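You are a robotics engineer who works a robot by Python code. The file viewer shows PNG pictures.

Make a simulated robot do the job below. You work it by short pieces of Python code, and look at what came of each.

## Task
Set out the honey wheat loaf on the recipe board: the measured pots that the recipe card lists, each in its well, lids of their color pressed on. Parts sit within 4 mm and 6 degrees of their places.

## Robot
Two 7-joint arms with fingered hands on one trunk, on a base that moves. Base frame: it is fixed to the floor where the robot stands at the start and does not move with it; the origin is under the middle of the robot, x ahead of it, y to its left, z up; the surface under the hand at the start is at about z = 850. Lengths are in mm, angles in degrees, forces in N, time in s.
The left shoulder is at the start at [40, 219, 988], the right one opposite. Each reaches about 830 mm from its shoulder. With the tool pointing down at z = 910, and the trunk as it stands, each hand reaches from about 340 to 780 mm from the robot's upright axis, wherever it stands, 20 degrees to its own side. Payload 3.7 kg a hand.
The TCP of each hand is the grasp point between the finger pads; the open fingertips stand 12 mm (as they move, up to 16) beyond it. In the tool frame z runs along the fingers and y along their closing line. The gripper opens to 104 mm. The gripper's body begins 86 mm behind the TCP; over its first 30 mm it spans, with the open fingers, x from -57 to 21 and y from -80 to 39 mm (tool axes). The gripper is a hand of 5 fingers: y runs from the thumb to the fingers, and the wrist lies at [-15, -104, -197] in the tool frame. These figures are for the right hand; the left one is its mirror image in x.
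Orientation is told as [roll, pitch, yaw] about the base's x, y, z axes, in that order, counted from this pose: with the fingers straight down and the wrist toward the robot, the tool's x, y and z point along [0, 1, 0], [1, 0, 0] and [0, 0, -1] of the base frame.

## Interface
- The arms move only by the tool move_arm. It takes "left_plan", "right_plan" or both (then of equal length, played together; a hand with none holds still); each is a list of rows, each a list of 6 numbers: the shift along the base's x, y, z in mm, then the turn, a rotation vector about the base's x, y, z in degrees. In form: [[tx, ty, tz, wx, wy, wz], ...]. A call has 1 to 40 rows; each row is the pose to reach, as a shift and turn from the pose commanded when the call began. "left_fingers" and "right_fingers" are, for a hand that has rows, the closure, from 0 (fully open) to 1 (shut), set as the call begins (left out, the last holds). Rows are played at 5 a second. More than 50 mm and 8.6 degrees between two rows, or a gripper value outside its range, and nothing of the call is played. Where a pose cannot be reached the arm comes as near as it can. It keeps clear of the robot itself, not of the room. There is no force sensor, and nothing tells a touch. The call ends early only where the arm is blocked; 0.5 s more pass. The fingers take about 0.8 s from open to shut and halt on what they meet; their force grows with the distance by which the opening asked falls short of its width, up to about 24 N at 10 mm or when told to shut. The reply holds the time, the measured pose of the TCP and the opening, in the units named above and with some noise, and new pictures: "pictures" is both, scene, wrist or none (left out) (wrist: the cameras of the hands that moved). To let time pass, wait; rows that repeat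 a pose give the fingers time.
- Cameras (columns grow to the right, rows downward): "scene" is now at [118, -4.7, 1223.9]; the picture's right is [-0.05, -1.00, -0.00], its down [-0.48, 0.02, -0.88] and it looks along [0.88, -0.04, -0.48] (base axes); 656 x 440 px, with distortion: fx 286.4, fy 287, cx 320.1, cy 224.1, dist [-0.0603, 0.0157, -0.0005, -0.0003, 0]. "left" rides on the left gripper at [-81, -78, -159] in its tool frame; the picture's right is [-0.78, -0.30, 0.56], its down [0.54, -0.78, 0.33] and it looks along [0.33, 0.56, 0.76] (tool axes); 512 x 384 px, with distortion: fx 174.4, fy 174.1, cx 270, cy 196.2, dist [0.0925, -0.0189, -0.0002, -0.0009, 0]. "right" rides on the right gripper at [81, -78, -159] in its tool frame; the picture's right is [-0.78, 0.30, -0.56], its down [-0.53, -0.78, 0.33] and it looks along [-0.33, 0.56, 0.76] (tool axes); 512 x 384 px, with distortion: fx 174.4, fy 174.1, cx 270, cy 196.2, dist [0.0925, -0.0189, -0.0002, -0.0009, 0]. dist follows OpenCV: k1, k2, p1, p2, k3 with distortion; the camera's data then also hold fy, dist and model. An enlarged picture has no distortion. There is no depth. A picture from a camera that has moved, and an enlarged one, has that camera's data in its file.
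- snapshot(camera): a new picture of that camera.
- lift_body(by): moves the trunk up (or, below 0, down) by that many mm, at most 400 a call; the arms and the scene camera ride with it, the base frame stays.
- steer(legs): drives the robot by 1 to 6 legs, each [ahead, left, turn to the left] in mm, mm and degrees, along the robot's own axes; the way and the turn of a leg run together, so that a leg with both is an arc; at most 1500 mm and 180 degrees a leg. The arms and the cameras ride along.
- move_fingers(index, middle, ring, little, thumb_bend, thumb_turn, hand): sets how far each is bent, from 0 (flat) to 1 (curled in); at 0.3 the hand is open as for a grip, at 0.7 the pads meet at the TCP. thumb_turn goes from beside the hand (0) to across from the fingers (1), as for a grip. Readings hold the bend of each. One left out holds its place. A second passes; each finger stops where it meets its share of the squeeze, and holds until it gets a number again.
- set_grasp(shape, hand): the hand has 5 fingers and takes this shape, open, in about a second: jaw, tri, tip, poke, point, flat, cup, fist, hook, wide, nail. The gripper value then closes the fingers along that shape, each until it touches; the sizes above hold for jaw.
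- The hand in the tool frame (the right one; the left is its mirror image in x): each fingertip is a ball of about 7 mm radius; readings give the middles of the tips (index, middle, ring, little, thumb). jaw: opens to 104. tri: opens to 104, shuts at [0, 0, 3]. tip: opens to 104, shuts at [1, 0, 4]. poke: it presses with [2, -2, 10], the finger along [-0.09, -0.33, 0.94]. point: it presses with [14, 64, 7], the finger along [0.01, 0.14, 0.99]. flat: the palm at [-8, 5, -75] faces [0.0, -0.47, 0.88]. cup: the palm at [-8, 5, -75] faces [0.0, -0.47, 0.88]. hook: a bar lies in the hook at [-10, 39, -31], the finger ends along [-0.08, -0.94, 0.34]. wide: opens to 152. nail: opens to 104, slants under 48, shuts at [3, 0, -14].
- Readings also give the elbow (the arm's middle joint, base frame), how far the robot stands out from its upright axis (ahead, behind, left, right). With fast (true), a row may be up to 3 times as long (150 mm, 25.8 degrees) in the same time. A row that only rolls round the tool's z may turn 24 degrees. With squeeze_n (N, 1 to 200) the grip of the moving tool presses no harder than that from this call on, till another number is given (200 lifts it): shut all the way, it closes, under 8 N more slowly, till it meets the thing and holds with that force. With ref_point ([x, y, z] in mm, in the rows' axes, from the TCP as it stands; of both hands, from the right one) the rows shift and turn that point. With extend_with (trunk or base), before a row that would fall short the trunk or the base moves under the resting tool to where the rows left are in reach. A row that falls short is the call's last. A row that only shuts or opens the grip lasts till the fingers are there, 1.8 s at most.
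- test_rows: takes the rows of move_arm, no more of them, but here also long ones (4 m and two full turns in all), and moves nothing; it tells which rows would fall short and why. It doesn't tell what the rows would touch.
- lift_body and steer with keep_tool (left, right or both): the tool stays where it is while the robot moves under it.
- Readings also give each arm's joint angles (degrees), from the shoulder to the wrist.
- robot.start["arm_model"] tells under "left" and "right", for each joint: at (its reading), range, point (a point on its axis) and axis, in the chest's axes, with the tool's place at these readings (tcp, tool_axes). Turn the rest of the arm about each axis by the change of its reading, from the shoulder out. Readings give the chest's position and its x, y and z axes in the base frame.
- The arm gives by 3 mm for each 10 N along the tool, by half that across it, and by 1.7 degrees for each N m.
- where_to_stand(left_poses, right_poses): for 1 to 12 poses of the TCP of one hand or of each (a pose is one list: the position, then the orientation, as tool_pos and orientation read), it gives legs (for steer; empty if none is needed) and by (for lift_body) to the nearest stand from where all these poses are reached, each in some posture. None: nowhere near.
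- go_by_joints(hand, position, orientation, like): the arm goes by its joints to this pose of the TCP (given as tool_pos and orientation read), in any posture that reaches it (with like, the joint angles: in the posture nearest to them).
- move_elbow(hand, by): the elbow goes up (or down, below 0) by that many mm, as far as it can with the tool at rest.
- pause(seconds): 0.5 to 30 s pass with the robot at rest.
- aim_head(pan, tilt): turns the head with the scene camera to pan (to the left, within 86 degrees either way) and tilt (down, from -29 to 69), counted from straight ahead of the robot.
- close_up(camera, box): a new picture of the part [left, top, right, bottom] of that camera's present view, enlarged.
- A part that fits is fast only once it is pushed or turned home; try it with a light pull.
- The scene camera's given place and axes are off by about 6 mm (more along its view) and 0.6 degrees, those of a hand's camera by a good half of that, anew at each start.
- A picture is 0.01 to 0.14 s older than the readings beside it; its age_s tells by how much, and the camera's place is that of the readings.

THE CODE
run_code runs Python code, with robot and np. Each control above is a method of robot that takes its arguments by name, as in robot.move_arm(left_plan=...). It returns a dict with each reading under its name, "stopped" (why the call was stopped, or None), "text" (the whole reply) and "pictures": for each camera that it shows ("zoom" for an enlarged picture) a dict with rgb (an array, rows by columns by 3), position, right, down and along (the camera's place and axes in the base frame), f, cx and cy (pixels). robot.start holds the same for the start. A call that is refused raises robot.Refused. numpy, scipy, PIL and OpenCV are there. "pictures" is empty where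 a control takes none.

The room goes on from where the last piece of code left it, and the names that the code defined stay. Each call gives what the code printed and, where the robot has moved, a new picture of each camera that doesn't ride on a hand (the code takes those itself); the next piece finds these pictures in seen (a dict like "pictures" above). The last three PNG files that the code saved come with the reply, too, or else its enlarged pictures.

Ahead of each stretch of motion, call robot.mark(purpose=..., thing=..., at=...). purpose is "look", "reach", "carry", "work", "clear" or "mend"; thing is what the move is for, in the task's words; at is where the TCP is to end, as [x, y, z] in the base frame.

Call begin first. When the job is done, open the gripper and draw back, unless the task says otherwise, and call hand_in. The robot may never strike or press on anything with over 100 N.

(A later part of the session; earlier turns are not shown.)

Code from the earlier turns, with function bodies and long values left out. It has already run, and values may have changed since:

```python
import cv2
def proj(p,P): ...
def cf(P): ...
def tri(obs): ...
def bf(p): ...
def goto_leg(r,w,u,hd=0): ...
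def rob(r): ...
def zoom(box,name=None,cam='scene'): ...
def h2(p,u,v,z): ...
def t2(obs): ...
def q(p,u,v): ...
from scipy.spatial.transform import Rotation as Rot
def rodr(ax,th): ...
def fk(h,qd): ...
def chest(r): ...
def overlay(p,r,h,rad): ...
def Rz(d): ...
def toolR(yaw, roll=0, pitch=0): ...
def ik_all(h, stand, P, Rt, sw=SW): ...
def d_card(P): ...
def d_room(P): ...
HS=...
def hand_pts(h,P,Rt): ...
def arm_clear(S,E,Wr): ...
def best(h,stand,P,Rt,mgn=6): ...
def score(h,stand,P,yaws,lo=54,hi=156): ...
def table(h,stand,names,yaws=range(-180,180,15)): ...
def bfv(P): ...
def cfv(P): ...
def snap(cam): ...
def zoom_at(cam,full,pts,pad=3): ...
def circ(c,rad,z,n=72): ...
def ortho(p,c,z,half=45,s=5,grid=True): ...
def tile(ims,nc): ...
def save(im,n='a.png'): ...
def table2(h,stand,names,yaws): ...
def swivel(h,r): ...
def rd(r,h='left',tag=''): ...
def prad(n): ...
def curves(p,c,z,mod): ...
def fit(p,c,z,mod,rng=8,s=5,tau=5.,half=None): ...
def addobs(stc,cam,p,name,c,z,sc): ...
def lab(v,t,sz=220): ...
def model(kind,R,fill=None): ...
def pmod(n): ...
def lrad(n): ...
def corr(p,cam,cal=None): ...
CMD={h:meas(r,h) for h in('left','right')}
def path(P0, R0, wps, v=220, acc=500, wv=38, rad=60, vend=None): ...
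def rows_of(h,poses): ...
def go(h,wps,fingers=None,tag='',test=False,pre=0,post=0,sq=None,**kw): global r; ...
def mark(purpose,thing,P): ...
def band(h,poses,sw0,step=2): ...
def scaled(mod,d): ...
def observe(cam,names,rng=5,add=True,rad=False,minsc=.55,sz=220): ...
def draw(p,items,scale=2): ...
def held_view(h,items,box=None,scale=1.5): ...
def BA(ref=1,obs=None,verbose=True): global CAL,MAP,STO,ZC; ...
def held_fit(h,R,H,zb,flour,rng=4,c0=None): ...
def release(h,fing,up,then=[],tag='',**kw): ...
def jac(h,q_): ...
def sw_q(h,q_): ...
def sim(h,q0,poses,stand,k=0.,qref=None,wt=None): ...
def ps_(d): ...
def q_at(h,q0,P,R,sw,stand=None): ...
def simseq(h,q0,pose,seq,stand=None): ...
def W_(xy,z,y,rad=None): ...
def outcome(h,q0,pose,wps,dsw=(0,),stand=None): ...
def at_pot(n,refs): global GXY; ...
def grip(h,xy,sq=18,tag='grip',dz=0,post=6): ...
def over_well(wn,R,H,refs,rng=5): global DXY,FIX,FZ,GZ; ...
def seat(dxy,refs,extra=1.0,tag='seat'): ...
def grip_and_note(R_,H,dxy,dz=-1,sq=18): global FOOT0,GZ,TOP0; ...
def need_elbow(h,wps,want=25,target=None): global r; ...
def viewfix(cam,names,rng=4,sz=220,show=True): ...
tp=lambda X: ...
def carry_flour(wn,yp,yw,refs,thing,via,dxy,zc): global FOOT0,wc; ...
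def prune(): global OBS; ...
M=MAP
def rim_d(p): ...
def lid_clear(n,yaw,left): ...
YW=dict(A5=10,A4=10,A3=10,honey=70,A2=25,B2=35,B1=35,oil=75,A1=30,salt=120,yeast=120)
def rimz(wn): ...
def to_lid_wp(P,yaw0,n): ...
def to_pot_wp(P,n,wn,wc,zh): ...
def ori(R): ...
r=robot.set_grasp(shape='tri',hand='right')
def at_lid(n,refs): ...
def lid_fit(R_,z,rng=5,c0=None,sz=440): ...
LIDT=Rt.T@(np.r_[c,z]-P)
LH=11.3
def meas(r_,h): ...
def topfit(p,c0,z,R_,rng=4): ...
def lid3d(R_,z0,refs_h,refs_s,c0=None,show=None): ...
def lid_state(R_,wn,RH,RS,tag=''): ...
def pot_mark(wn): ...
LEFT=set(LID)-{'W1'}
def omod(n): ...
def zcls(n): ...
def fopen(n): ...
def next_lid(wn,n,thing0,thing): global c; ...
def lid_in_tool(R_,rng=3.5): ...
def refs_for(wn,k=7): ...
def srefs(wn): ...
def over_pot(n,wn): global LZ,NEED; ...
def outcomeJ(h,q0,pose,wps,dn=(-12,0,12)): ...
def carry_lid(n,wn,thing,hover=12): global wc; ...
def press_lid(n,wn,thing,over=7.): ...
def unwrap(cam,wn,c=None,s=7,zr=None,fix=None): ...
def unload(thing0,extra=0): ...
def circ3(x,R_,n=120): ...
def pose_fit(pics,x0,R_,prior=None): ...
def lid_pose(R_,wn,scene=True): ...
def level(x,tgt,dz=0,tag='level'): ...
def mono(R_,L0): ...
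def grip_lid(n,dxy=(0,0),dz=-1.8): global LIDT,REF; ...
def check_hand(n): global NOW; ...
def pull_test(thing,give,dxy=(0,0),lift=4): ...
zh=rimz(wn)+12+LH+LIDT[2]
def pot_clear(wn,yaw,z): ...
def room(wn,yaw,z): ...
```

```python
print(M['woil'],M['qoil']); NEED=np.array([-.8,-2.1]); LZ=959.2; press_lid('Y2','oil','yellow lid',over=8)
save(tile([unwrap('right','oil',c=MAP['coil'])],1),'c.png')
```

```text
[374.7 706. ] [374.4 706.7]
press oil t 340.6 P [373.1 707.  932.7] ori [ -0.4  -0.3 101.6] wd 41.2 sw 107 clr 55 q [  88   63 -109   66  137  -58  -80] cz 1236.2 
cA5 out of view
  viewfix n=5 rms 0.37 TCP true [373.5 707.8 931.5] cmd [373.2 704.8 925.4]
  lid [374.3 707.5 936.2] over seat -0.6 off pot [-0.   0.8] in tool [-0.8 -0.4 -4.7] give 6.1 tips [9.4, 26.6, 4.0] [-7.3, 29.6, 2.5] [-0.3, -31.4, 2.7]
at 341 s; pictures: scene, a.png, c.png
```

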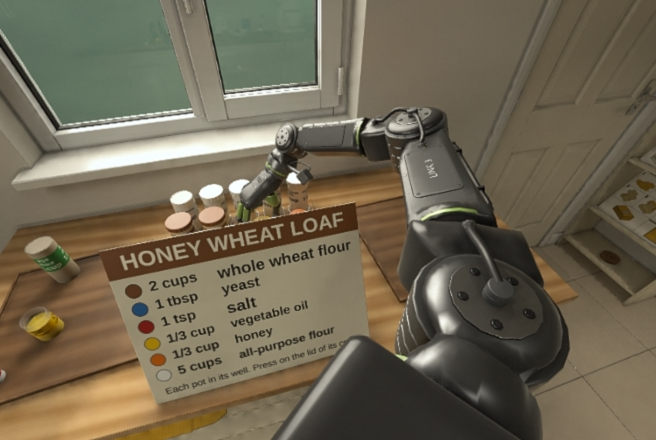

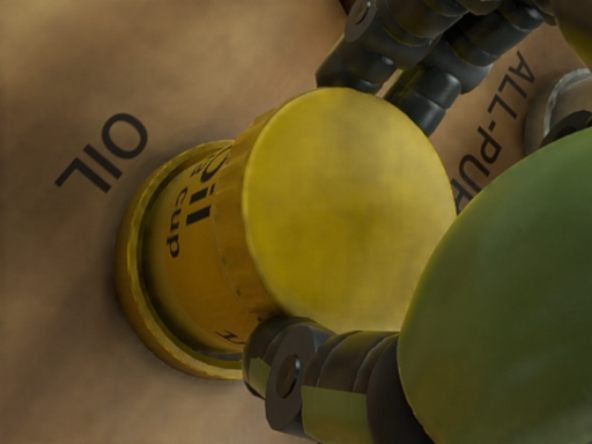

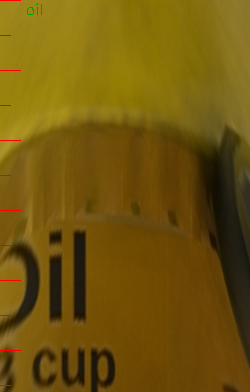

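```python
unload('yellow lid'); d=next_lid('oil','W5','yellow lid','white lid')
```

```text
ease t 341.3 P [372.5 706.  933.3] ori [ -0.3  -0.1 101.9] wd 41.0 sw 107 clr 55 q [  89   63 -109   67  137  -58  -80] cz 1235.0 
[[(91, 52, 14)], [(83, 57, 12)], [(76, 61, 11)]]
open t 342.7 P [371.9 705.9 930.7] ori [ -0.1   0.1 101.9] wd 63.3 sw 107 clr 54 q [  88   63 -109   67  137  -58  -80] cz 1234.2 
at W5 t 348.2 P [174.5 227.5 872.7] ori [ 0.   0.2 60.1] wd 67.2 sw 82 clr 252 q [ 118  135 -114   68  110  -79  -92] cz 1233.7 
  viewfix n=2 rms 0.20 TCP true [173.7 229.9 872. ] cmd [173.6 228.1 871. ]
  lid - tcp [ 0.1 -0.8] tool [-0.5 -0.6] lid-map [0.2 1.1] score ok
at 348 s; pictures: scene, a.png
```

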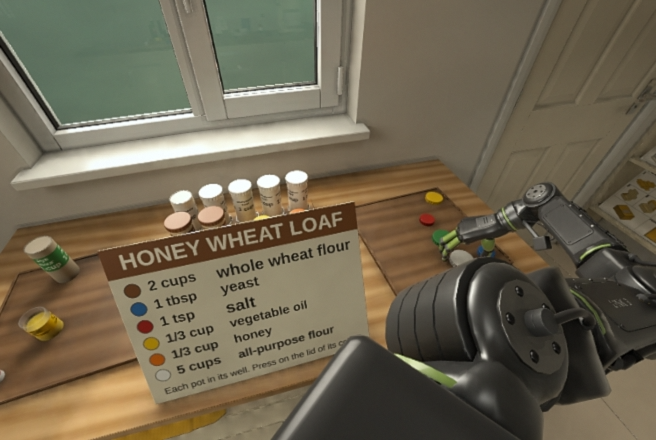

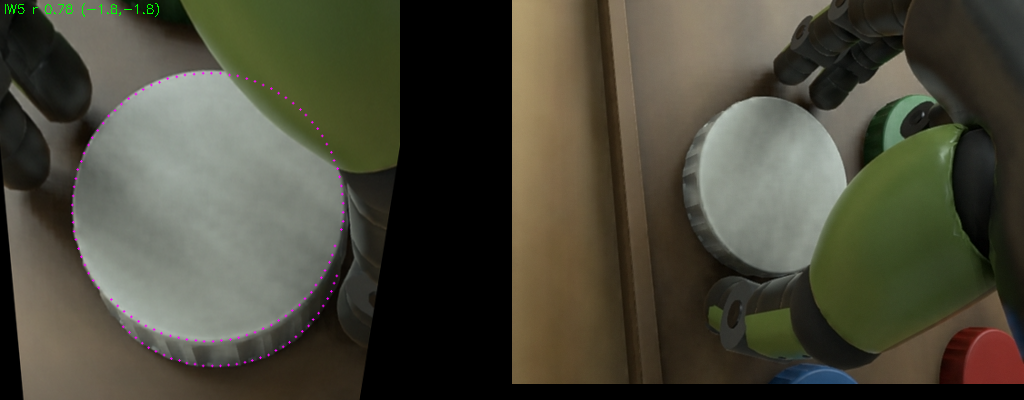

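```python
grip_lid('W5',d*.6,dz=-1.9)
n,wn='W5','A1'; y=YW[wn]; wc=M['q'+wn]-(toolR(y)@LIDT)[:2]; zh=rimz(wn)+12+LH+LIDT[2]
print(outcomeJ('right',r['right_joint angles'],CMD['right'],[to_pot_wp(CMD['right'][0],n,wn,wc,zh),[W_(wc,rimz(wn)-12,y)]]))
```

```text
grip t 350.0 P [173.9 228.1 869.7] ori [-0.1  0.2 60.1] wd 47.8 sw 82 clr 252 q [ 118  135 -114   68  110  -79  -92] cz 1233.7 
  tips [[8.8, 31.9, 4.2], [-9.9, 32.4, 4.3], [-24.9, -7.1, -62.8], [-35.6, -6.6, -68.0], [-0.5, -33.9, 3.1]]
  lid in tool [-0.4  0.2 -3.8] [-0.1 -0.1 -4.4] score 0.64 mono [-0.8  0.6 -3.6] [ 1.1 -0.3] 0.63
[[(93, 38, 14), (94, 24, 50)], [(103, 57, 12), (104, 43, 41)], [(112, 76, 10), (114, 61, 30)]]
at 350 s; pictures: scene, 2084_zoom.png, 2086_zoom.png
```

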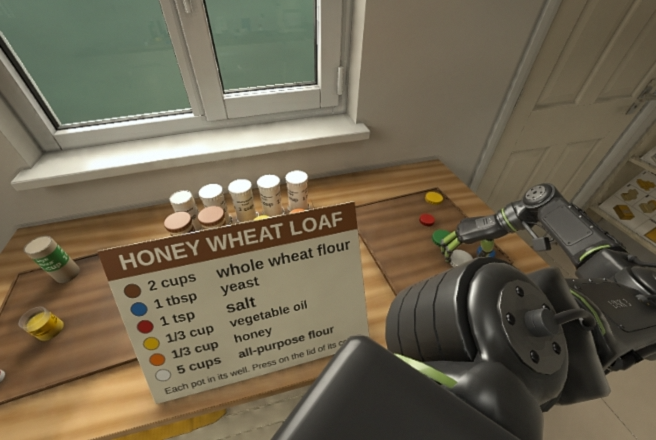

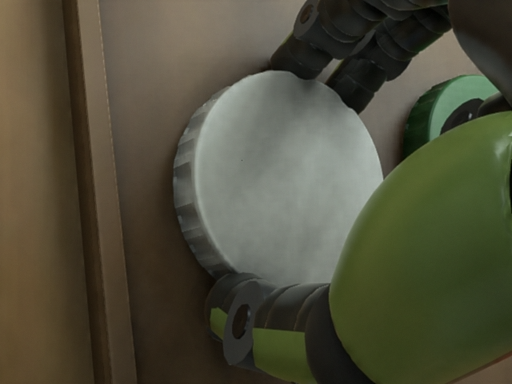

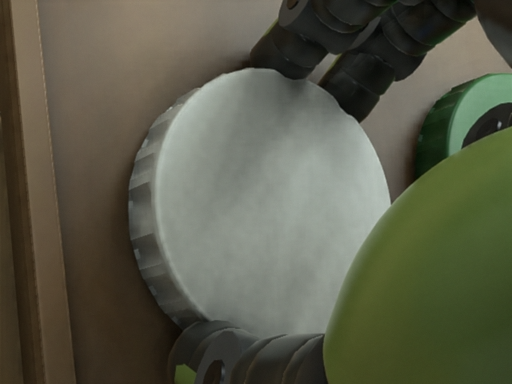

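```python
carry_lid('W5','A1','white lid'); over_pot('W5','A1'); check_hand('W5'); x,ims=lid_pose(30,'A1')
```

```text
[[(93, 38, 14), (94, 24, 50)], [(103, 57, 12), (104, 43, 41)], [(112, 76, 10), (114, 61, 30)]]
over A1 t 356.0 P [ 468.4  898.7 1013. ] ori [ 0.  -0.2 30.1] wd 47.4 sw 102 clr 58 q [  94   34 -104   54   79  -50   34] cz 1233.2 
cB2 out of view
qyeast out of view
coil out of view
cA4 out of view
qsalt out of view
choney out of view
  viewfix n=3 rms 0.18 TCP true [ 468.7  900.  1011.9] cmd [ 468.6  899.  1012. ]
  lid in tool [-0.5  0.5 -3.9] [-0.1  0.1 -4.6] 0.68 lid [ 469.3  899.9 1015.8] pot map [469.  898.8] pot direct [468.  899.8] 0.72
  scene lid [ 469.4  898.6 1015.9] 0.79
  need [-0.8 -0.6]
  in hand: moved [-0.2 -0.2  0.1] tilted [-0.8  1.1] 0.66 tips [[8.8, 31.9, 4.2], [-7.4, 33.7, 4.1], [-0.5, -33.9, 3.1]]
cB2 out of view
qyeast out of view
coil out of view
cA4 out of view
qsalt out of view
choney out of view
  lid pose [ 469.8  899.1 1015.6    1.     0.5] score 0.69 in tool [-1.5  0.4 -3.6] tilt in tool [-0.   1.1  0. ]
at 356 s; pictures: scene, a.png, b.png
```

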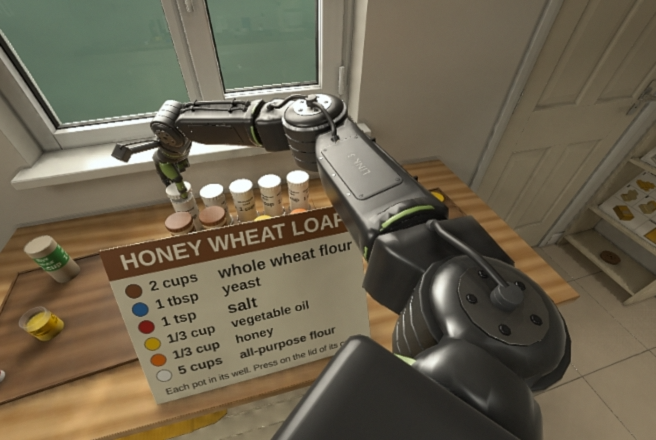

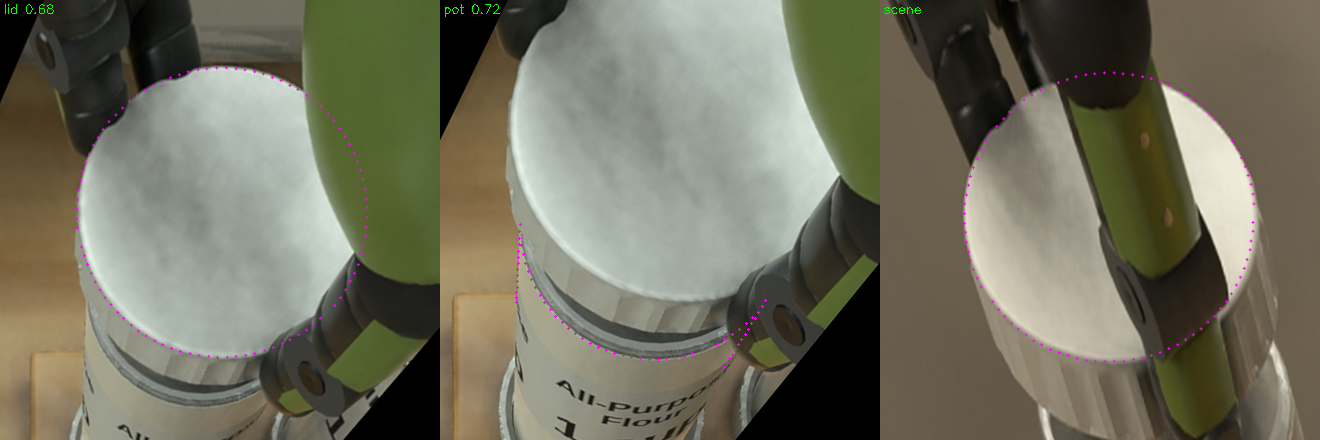

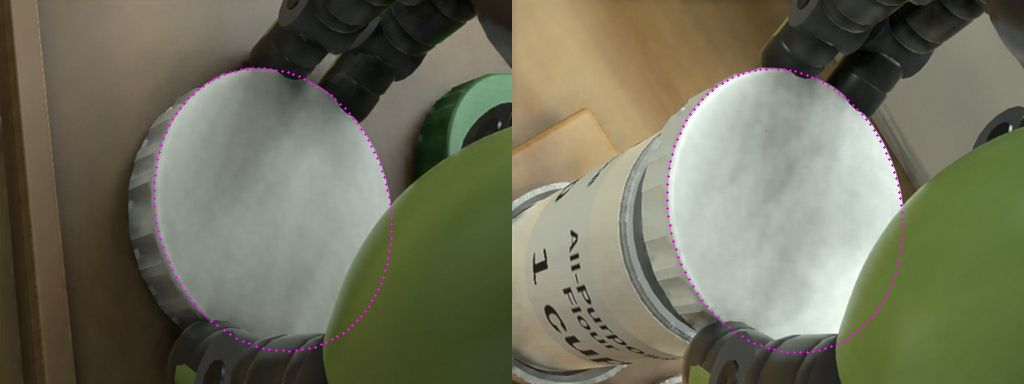

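```python
NEED=np.array([-.8,-.3]); LZ=1015.7; press_lid('W5','A1','white lid',over=8)
save(tile([unwrap('scene','A1',c=MAP['cA1']),unwrap('scene','A2'),unwrap('scene','A3'),unwrap('right','A1',c=MAP['cA1'])],4),'c.png')
```

```text
press A1 t 358.2 P [467.4 898.8 989.3] ori [ 0.1 -0.5 30.1] wd 46.8 sw 106 clr 52 q [  93   34 -109   54   81  -45   36] cz 1230.5 
cB2 out of view
qyeast out of view
coil out of view
cA4 out of view
qsalt out of view
choney out of view
  viewfix n=3 rms 0.30 TCP true [467.6 900.8 988.4] cmd [467.8 898.7 981.6]
  lid [468.1 900.1 993.3] over seat 0.0 off pot [-0.9  1.3] in tool [-0.8  0.1 -5. ] give 6.7 tips [8.8, 31.9, 4.2] [-8.6, 33.4, 3.5] [1.8, -33.4, 3.5]
cB2 out of view
qyeast out of view
coil out of view
cA4 out of view
qsalt out of view
choney out of view
  stereo [468.8 899.6 992.6] gap 0.8
at 358 s; pictures: scene, a.png, c.png
```

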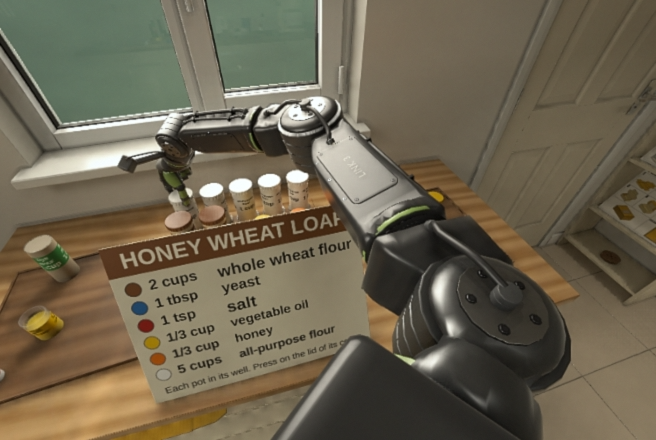

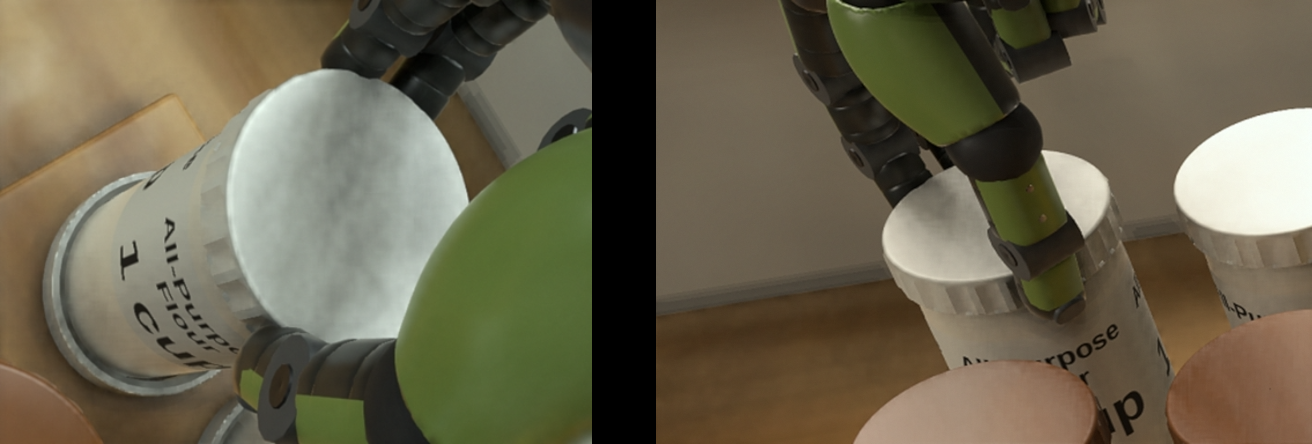

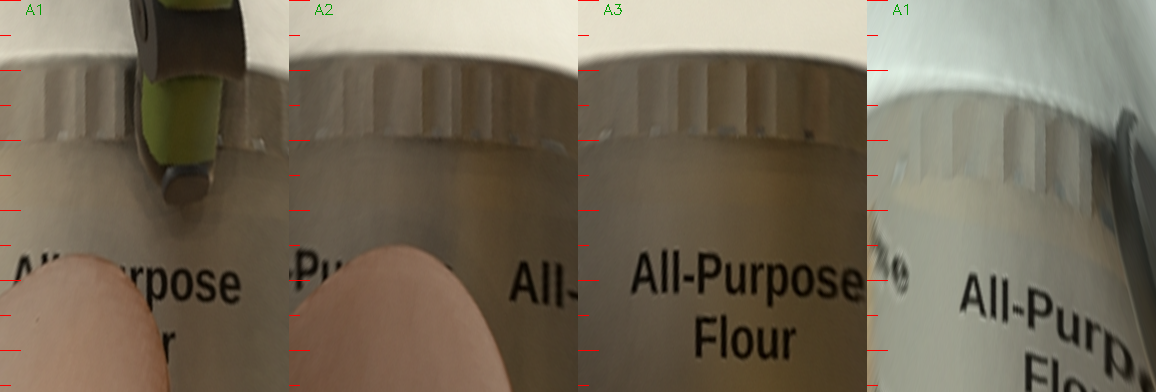

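```python
MAP['cA1']=np.array([468.7,899.2]); unload('white lid'); d=next_lid('A1','R1','white lid','red lid')
```

```text
ease t 358.9 P [467.7 899.2 989.5] ori [ 0.1 -0.3 29.9] wd 46.6 sw 106 clr 54 q [  94   34 -109   54   81  -46   36] cz 1231.0 
[[(102, 49, -1)], [(96, 57, 1)], [(90, 64, 4)]]
open t 360.4 P [466.6 897.9 990. ] ori [ 0.1 -0.1 30.1] wd 73.5 sw 106 clr 54 q [  94   34 -109   54   81  -46   36] cz 1231.0 
at R1 t 366.4 P [334.1 238.7 871.2] ori [ 0.   0.1 44.8] wd 55.5 sw 93 clr 204 q [ 136  110 -143   40  125  -65  -84] cz 1231.5 
lR2 out of view
lBl out of view
  viewfix n=1 rms 0.08 TCP true [333.7 239.5 871.7] cmd [333.4 237.6 871. ]
  lid - tcp [-0.3 -1.9] tool [-1.2 -1.6] lid-map [ 0.1 -0. ] score ok
at 366 s; pictures: scene, a.png
```

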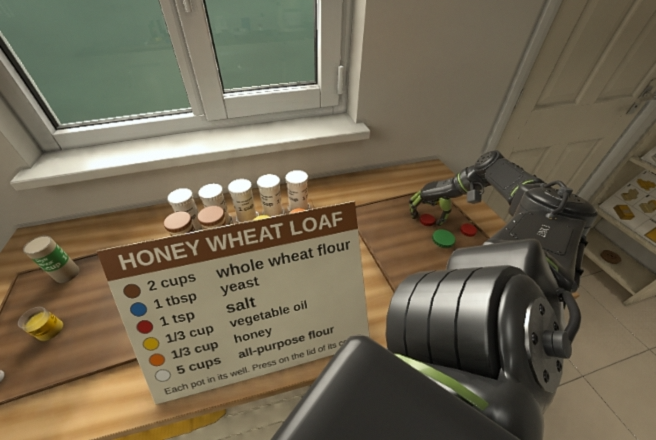

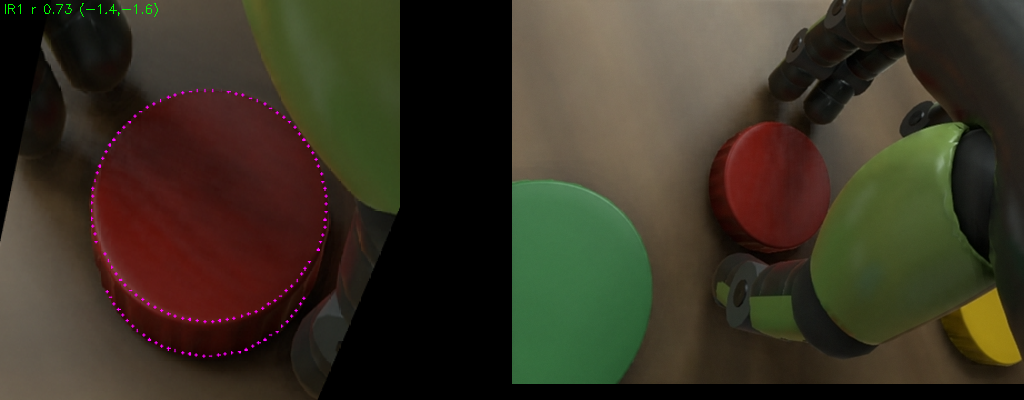

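```python
grip_lid('R1',d*.7,dz=-1.8)
n,wn='R1','salt'; y=YW[wn]; wc=M['q'+wn]-(toolR(y)@LIDT)[:2]; zh=rimz(wn)+12+LH+LIDT[2]
print(outcomeJ('right',r['right_joint angles'],CMD['right'],[to_pot_wp(CMD['right'][0],n,wn,wc,zh),[W_(wc,rimz(wn)-12,y)]]))
print(outcome('right',r['right_joint angles'],CMD['right'],[to_pot_wp(CMD['right'][0],n,wn,wc,zh),[W_(wc,rimz(wn)-12,y)]],(-6,0,6)))
```

```text
grip t 368.3 P [333.7 237.4 868.7] ori [ 0.   0.1 44.8] wd 34.2 sw 93 clr 203 q [ 137  110 -144   40  126  -66  -84] cz 1231.5 
  tips [[8.6, 23.5, 3.4], [-9.7, 24.6, 4.8], [-24.3, -7.9, -61.8], [-36.6, -7.2, -66.5], [-0.1, -25.6, 2.6]]
  lid in tool [-1.1 -0.7 -5.7] [-0.1 -1.6 -7.6] score 0.57 mono [-1.3 -0.6 -5.6] [ 1.9 -2.9] 0.55
[[(106, 50, 3), (110, 39, 29)], [(109, 53, 6), (112, 41, 24)], [(112, 56, 10), (116, 44, 17)]]
[[(111, 55, 8), (115, 43, 19)], [(109, 53, 6), (112, 41, 24)], [(107, 51, 4), (110, 39, 28)]]
at 368 s; pictures: scene, 2196_zoom.png, 2198_zoom.png
```

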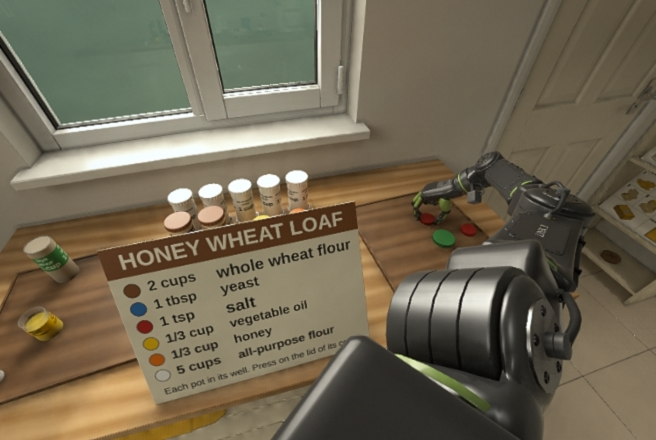

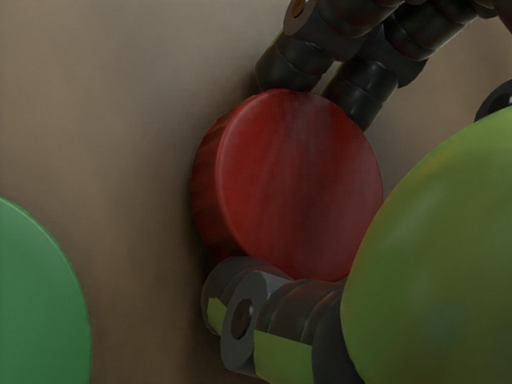

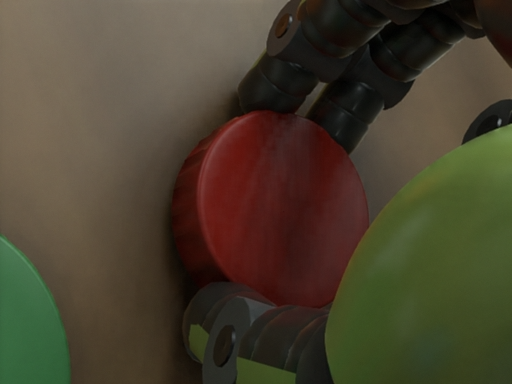

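```python
def tray_pose(R_,hrefs,srefs_):
    P,Rt=meas(r,'right'); pics=[]
    for cam,refs in (('right',hrefs),('scene',srefs_)):
        fix,_=viewfix(cam,refs,show=True); pics.append((corr(zoom_at(cam,corr(snap(cam),cam),np.r_[circ(P,R_+10,P[2]+6),circ(P,R_+8,P[2]-25)]),cam),fix))
    T=pics[0][1](P); x0=np.r_[T+Rt@LIDT,0,0]
    x,S,ims=pose_fit(pics,x0,R_-.4); print('  lid pose',x,'score %.2f'%S,'in tool',Rt.T@(x[:3]-T),'tilt in tool',Rt.T@[x[3],x[4],0]); return x,ims,Rt.T@(x[:3]-T)
x,ims,Lt=tray_pose(21.3,['lG','lY1'],['lG','lR2','lY1','cA5']); save(tile([cv2.resize(i,(640,460)) for i in ims],2),'a.png')
for L0 in ([-2.6,.7,-2.8],[-1.9,0,-4.2]):
    m=mono(21.3,np.array(L0)); print(m[:3])
```

```text
viewfix n=1 rms 0.05 TCP true [333.7 238.1 869.5] cmd [333.2 236.2 869.2]
  lid pose [335.2 236.9 873.5  -3.1  -0.8] score 0.53 in tool [-2.   0.2 -4. ] tilt in tool [ 1.6 -2.8  0. ]
(array([-2.4,  0.7, -2.9]), array([ 0.3, -3.8]), np.float64(0.5146274765639647))
(array([-1.9,  0.1, -4.1]), array([ 0.9, -3.3]), np.float64(0.5359355676484674))
at 368 s; pictures: a.png
```

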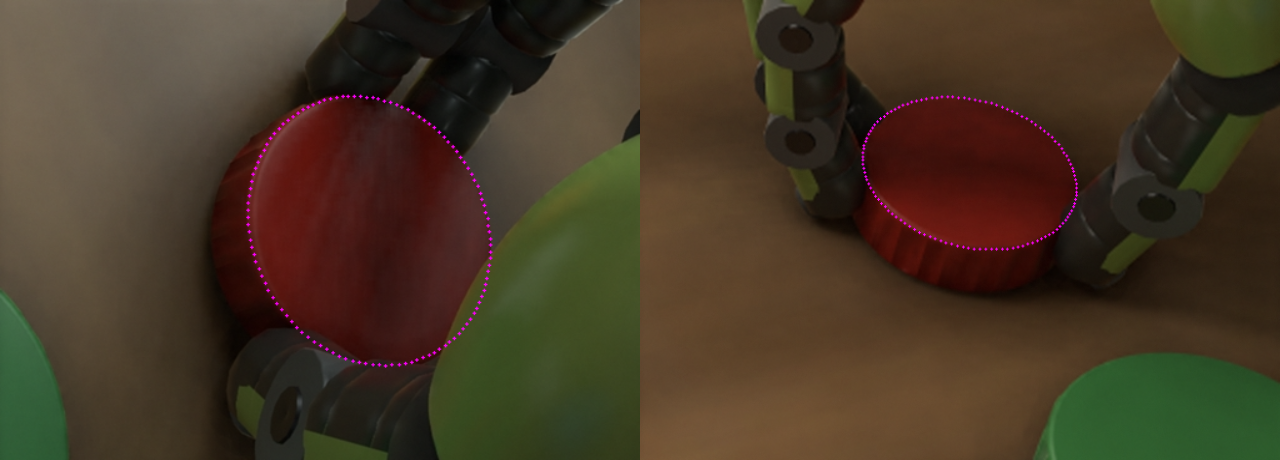

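```python
lid_in_tool_old=lid_in_tool
def lid_in_tool(R_,rng=3.5):
    P,Rt=meas(r,'right'); X0=P+Rt@LIDT; c,S,v,p=lid_fit(R_,X0[2],rng=rng,c0=X0[:2])
    C=Rt.T@(cfv(p['position'])-P); X=Rt.T@(np.r_[c,X0[2]]-P); t=(LIDT[0]-C[0])/(X[0]-C[0]); Xv=C+(X-C)*t
    t=((Xv[2]*.5+LIDT[2]*.5)-C[2])/(X[2]-C[2]); return C+(X-C)*t,Xv,S,v,p
def carry_small(n,wn,thing,tilt,hover=12):
    global wc
    y=YW[wn]; R0=toolR(y); Rl=Rot.from_rotvec(-(R0@np.r_[tilt,0]),degrees=True).as_matrix()@R0
    wc=M['q'+wn]-(Rl@LIDT)[:2]; zh=rimz(wn)+hover+LH+LIDT[2]
    wp=to_pot_wp(CMD['right'][0],n,wn,wc,zh); wp=wp[:-3]+[(w_[0],Rl)+tuple(w_[2:]) for w_ in wp[-3:]]
    wps=[wp,[([*wc,rimz(wn)-12],Rl)]]
    o=outcomeJ('right',r['right_joint angles'],CMD['right'],wps); print(o)
    print('hand clr',(d_room(hand_pts('right',np.r_[wc,rimz(wn)-4],Rl)[0])-HS[:,3]).min())
    assert min(x[1] for y_ in o for x in y_)>15 and min(x[1] for x in o[1])>25
    mark('carry',thing,[*wc,rimz(wn)]); go('right',wp,v=200,acc=400,vend=200,post=2,tag='over '+wn)
LIDT=np.array([-2.,.2,-4.]); REF=mono(21.3,LIDT); print(REF[:3])
carry_small('R1','salt','red lid',np.array([1.,-3.])); over_pot('R1','salt'); check_hand('R1'); print('lid tilt in world',NOW[4][3:])
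```

```text
(array([-2. ,  0.3, -3.9]), array([ 0.8, -3.3]), np.float64(0.5400705089745247))
[[(107, 52, 3), (110, 41, 27)], [(110, 55, 6), (113, 43, 24)], [(113, 58, 10), (117, 46, 17)]]
hand clr 39.847248915632825
over salt t 373.2 P [286.9 669.6 942.2] ori [  3.   -1.  119.9] wd 33.5 sw 108 clr 54 q [  98   72 -119   83  137  -66  -89] cz 1232.1 
cA4 out of view
cA5 out of view
  viewfix n=3 rms 0.44 TCP true [288.2 671.  941.1] cmd [288.1 668.7 942.1]
  lid in tool [-2.1 -0.4 -4.2] [-2.  -0.5 -4.4] 0.74 lid [290.5 671.7 945.2] pot map [290.  669.9] pot direct [289.8 669. ] 0.64
  need [-0.6 -2.2]
  in hand: moved [ 0.2 -0.3 -0.2] tilted [ 1.6 -3.5] 0.58 tips [[8.9, 21.9, 4.2], [-7.7, 24.0, 2.8], [1.1, -25.8, 2.7]]
lid tilt in world [ 0.8 -4.1]
at 373 s; pictures: scene, a.png, b.png
```

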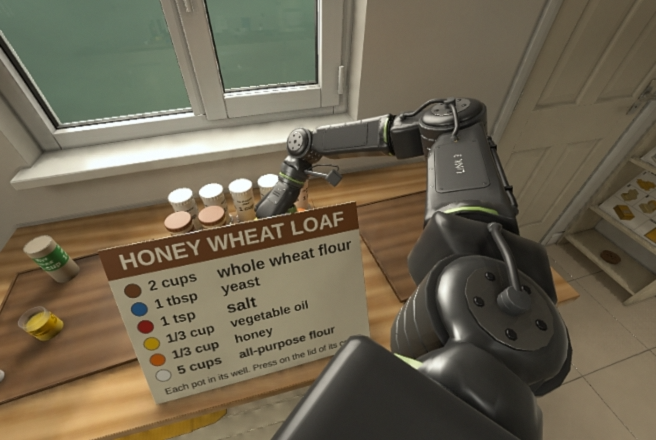

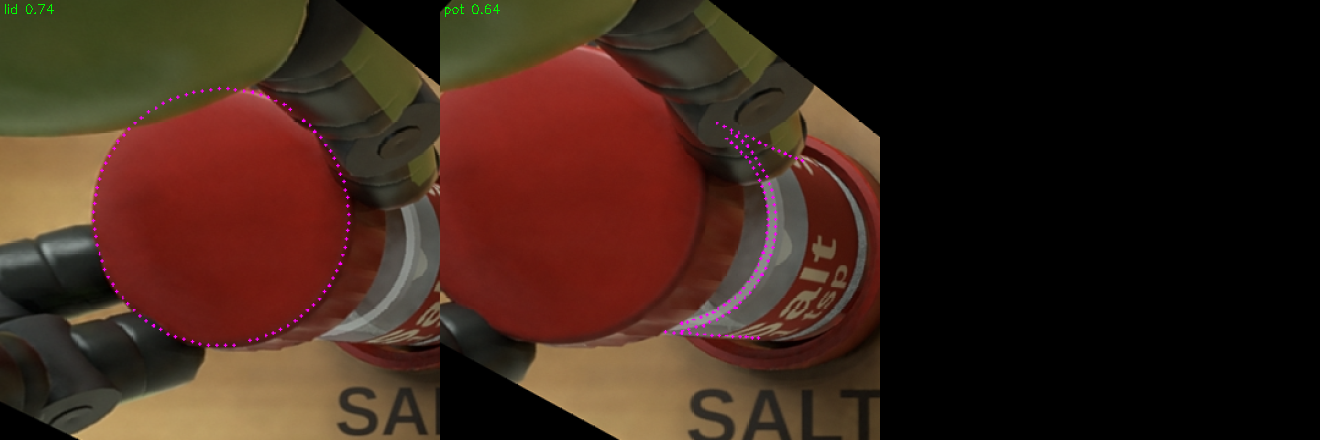

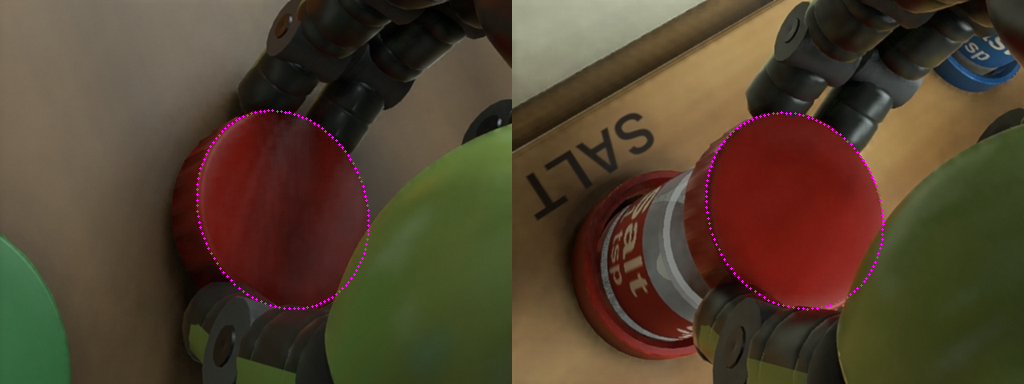

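```python
a_=REF[5]['rgb']; b_=NOW[5]['rgb']
def big(im): 
    im=(255*(im[90:330,150:400]/255.)**.6).astype(np.uint8); return cv2.resize(im,None,fx=2.6,fy=2.6,interpolation=cv2.INTER_CUBIC)
def redmask(im):
    f=im.astype(float)+4; return np.clip((f[...,0]/(f[...,1]+f[...,2])-.6)/.8,0,1)
ma,mb=redmask(a_),redmask(b_); ov=(np.dstack([ma,mb,mb])*255).astype(np.uint8)
save(tile([big(a_),big(b_)],2),'a.png'); save(cv2.resize(ov[90:330,150:400],None,fx=3,fy=3,interpolation=cv2.INTER_CUBIC),'b.png')
```

```text
at 373 s; pictures: a.png, b.png
```

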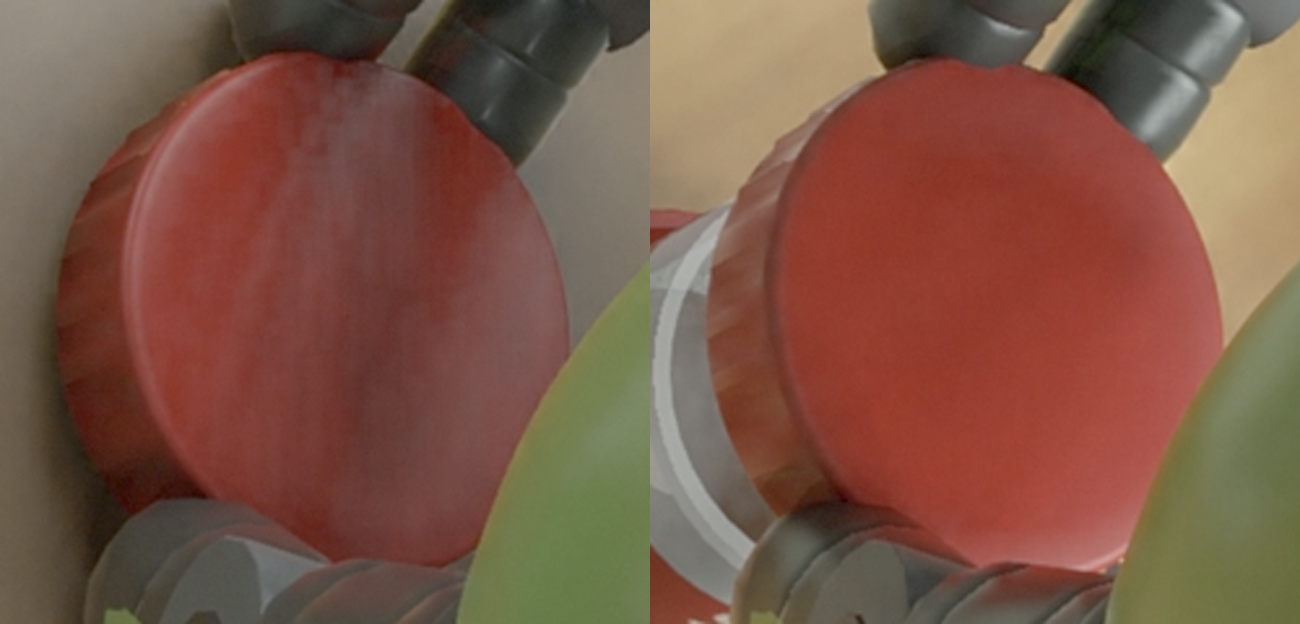

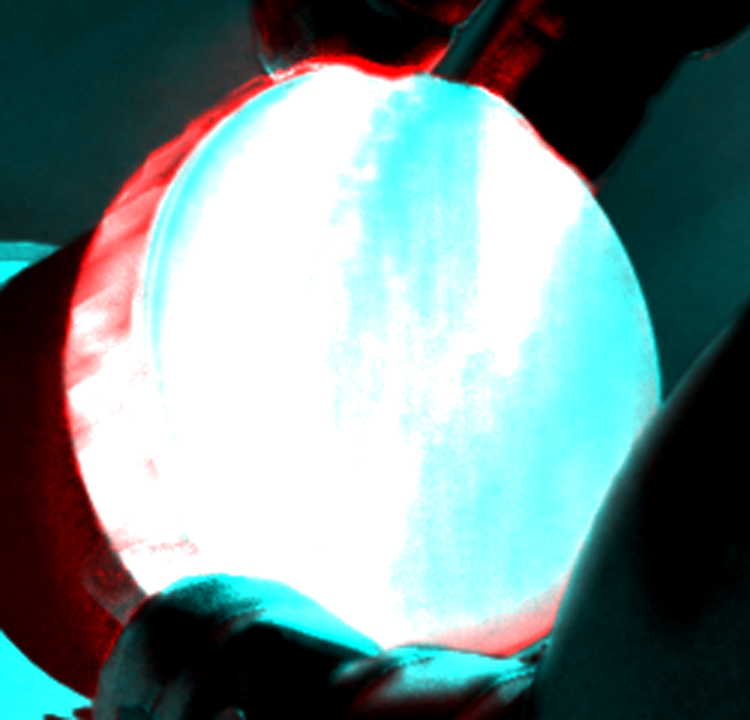

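```python
NEED=np.array([-.5,-2.1]); LZ=945.2; press_lid('R1','salt','red lid',over=7.5)
```

```text
press salt t 374.9 P [287.  667.5 918.5] ori [  2.8  -1.  119.8] wd 34.0 sw 111 clr 43 q [  94   70 -118   81  138  -64  -92] cz 1232.0 
cA4 out of view
cA5 out of view
  viewfix n=1 rms 0.03 TCP true [286.2 667.3 917.2] cmd [287.6 666.6 912.7]
  lid [289.1 668.3 922.5] over seat -0.8 off pot [-0.9 -1.7] in tool [-2.7 -0.4 -5.4] give 4.5 tips [9.0, 21.5, 2.7] [-8.9, 23.0, 3.2] [1.1, -25.8, 2.7]
at 375 s; pictures: scene, a.png
```

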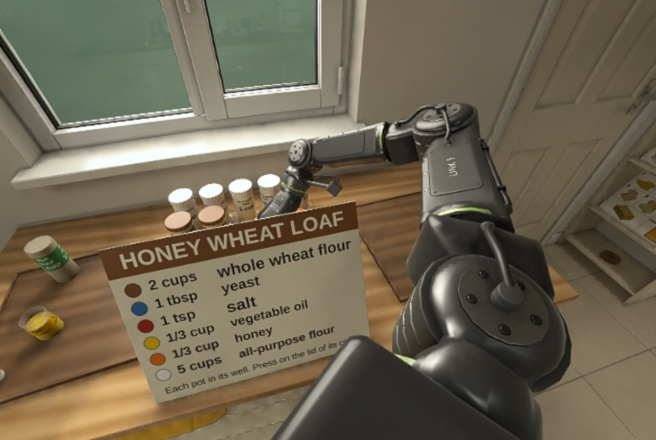

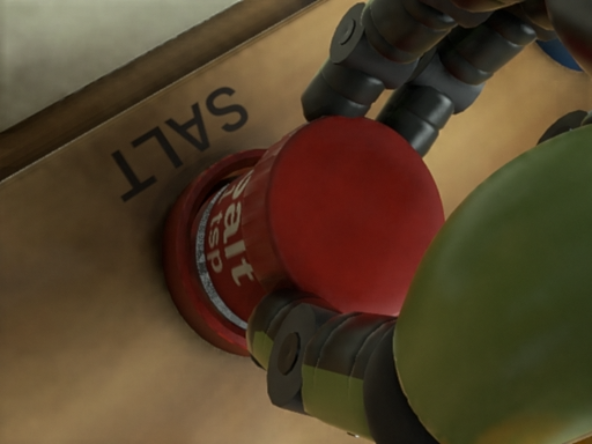

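```python
pull_test('red lid',5.,dxy=(0,0),lift=5.5); print(meas(r,'right')[0],CMD['right'][0])
```

```text
pull t 375.9 P [287.1 666.  924.4] ori [  2.9  -1.  119.9] wd 32.2 sw 110 clr 48 q [  95   71 -118   82  137  -64  -91] cz 1232.6 
[285.7 666.6 924. ] [287.6 666.6 923.2]
at 376 s; pictures: scene, a.png, b.png
```

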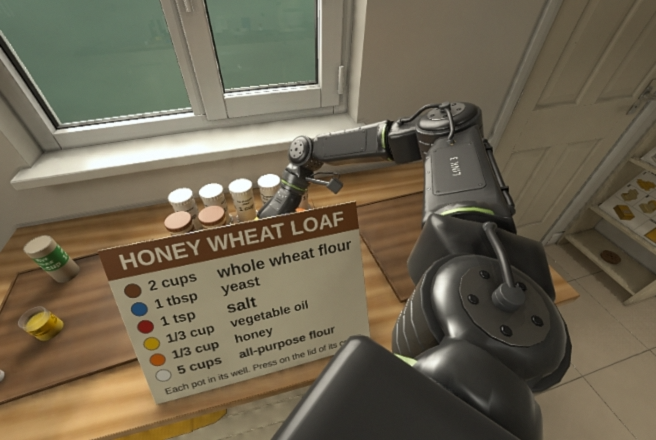

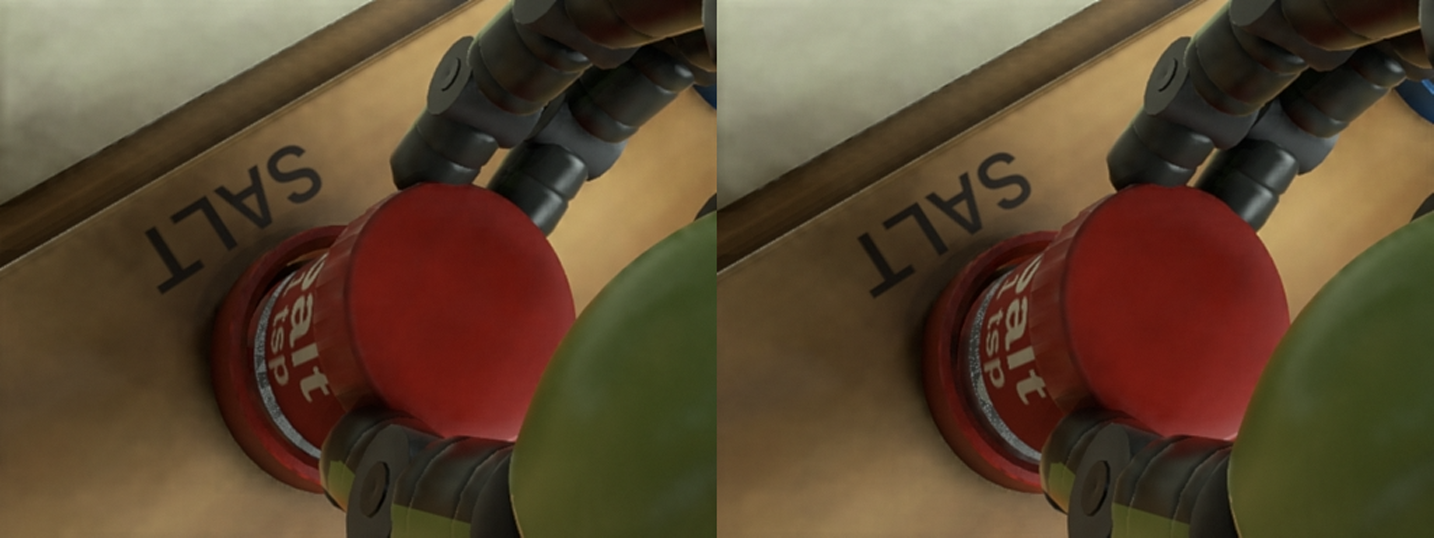

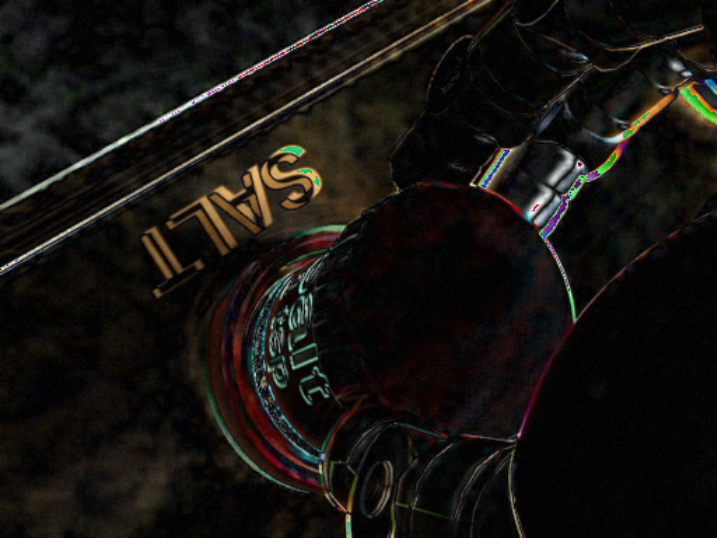

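```python
print(M['wsalt'])
P0,R0=CMD['right']; mark('work','red lid',P0-[0,0,5.8]); go('right',[(P0+[.6,.9,-5.8],R0)],v=25,acc=100,tag='set back')
MAP['csalt']=np.array([289.7,669.2])
Pn=CMD['right'][0]; wp=to_lid_wp(Pn,YW['salt'],'Bl'); print([(np.round(w_[0]),w_[2:]) for w_ in wp]); print(outcome('right',r['right_joint angles'],CMD['right'],[wp],(-4,0,4)), fopen('Bl'))
```

```text
[288.7 669.7]
set back t 376.8 P [287.1 668.4 919.2] ori [  2.9  -1.  119.9] wd 33.4 sw 110 clr 45 q [  94   70 -118   81  137  -64  -91] cz 1232.6 
[(array([ 288.,  668., 1050.]), (30,)), (array([ 330.,  628., 1055.]), (50,)), (array([ 330,  450, 1030]), (70,)), (array([179., 148., 960.]), (60,)), (array([179., 148., 872.]), ())]
[[(85, 45, 19)], [(75, 48, 18)], [(67, 51, 17)]] 0.47
at 377 s; pictures: scene
```

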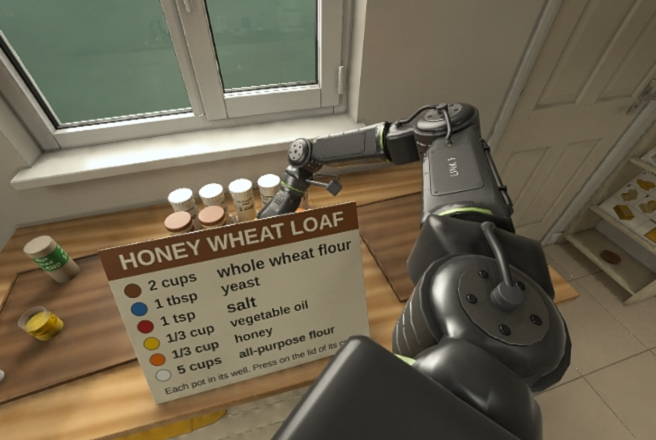

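```python
d=next_lid('salt','Bl','red lid','blue lid')
```

```text
[[(86, 45, 19)], [(76, 48, 18)], [(68, 51, 17)]]
open t 378.3 P [288.5 668.3 917.8] ori [  2.9  -1.  119.9] wd 64.1 sw 110 clr 46 q [  94   70 -118   81  137  -64  -92] cz 1232.6 
at Bl t 384.1 P [177.9 148.6 872. ] ori [-0.2  0.1 49.8] wd 54.4 sw 75 clr 240 q [ 124  128 -110   43  107  -84  -98] cz 1232.3 
  viewfix n=1 rms 0.03 TCP true [177.5 149.8 872.4] cmd [178.6 148.2 871. ]
  lid - tcp [-0.5 -2.4] tool [-1.2 -2.2] lid-map [-1.7 -0.9] score ok
at 384 s; pictures: scene, a.png
```

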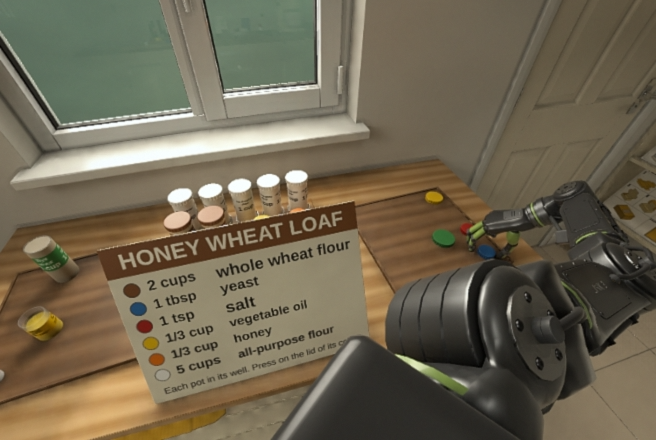

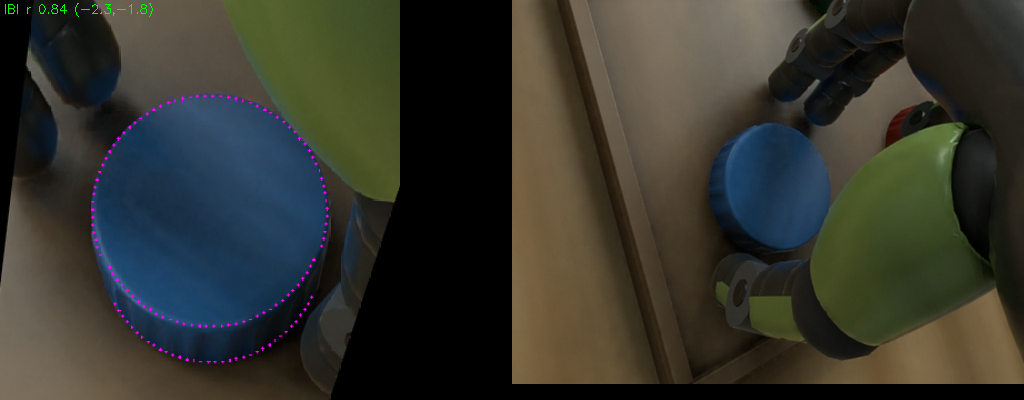

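```python
grip('right',CMD['right'][0][:2]+np.array([-1.1,-1.5]),sq=200,dz=-2.1); LEFT.discard('Bl')
LIDT=np.array([-1.5,0,-3.2]); x,ims,Lt=tray_pose(21.3,['lR2','lG'],['lG','lR2','lY1','cA5']); save(tile([cv2.resize(i,(640,460)) for i in ims],2),'a.png')
for L0 in ([-1.5,0,-2.5],[-1.5,0,-3.7]): print(mono(21.3,np.array(L0))[:3])
```

```text
grip t 386.0 P [178.6 146.6 870.1] ori [-0.2  0.  49.8] wd 32.7 sw 75 clr 238 q [ 125  128 -110   42  107  -84  -99] cz 1232.3 
  tips [[9.2, 22.9, 4.0], [-10.3, 22.9, 3.0], [-25.0, -6.9, -61.3], [-35.5, -6.9, -66.6], [0.6, -25.6, 2.9]]
  viewfix n=1 rms 0.02 TCP true [177.6 147.7 869.8] cmd [177.5 146.7 868.9]
  lid pose [178.1 147.9 873.5  -1.9  -2.1] score 0.56 in tool [-0.3  0.5 -3.6] tilt in tool [ 0.1 -2.9 -0. ]
(array([-0.4,  0.7, -2.9]), array([ 0.1, -3.9]), np.float64(0.6139179092940799))
(array([ 0. ,  0.3, -3.8]), array([ 0.7, -3.6]), np.float64(0.6493235271160815))
at 386 s; pictures: scene, a.png
```

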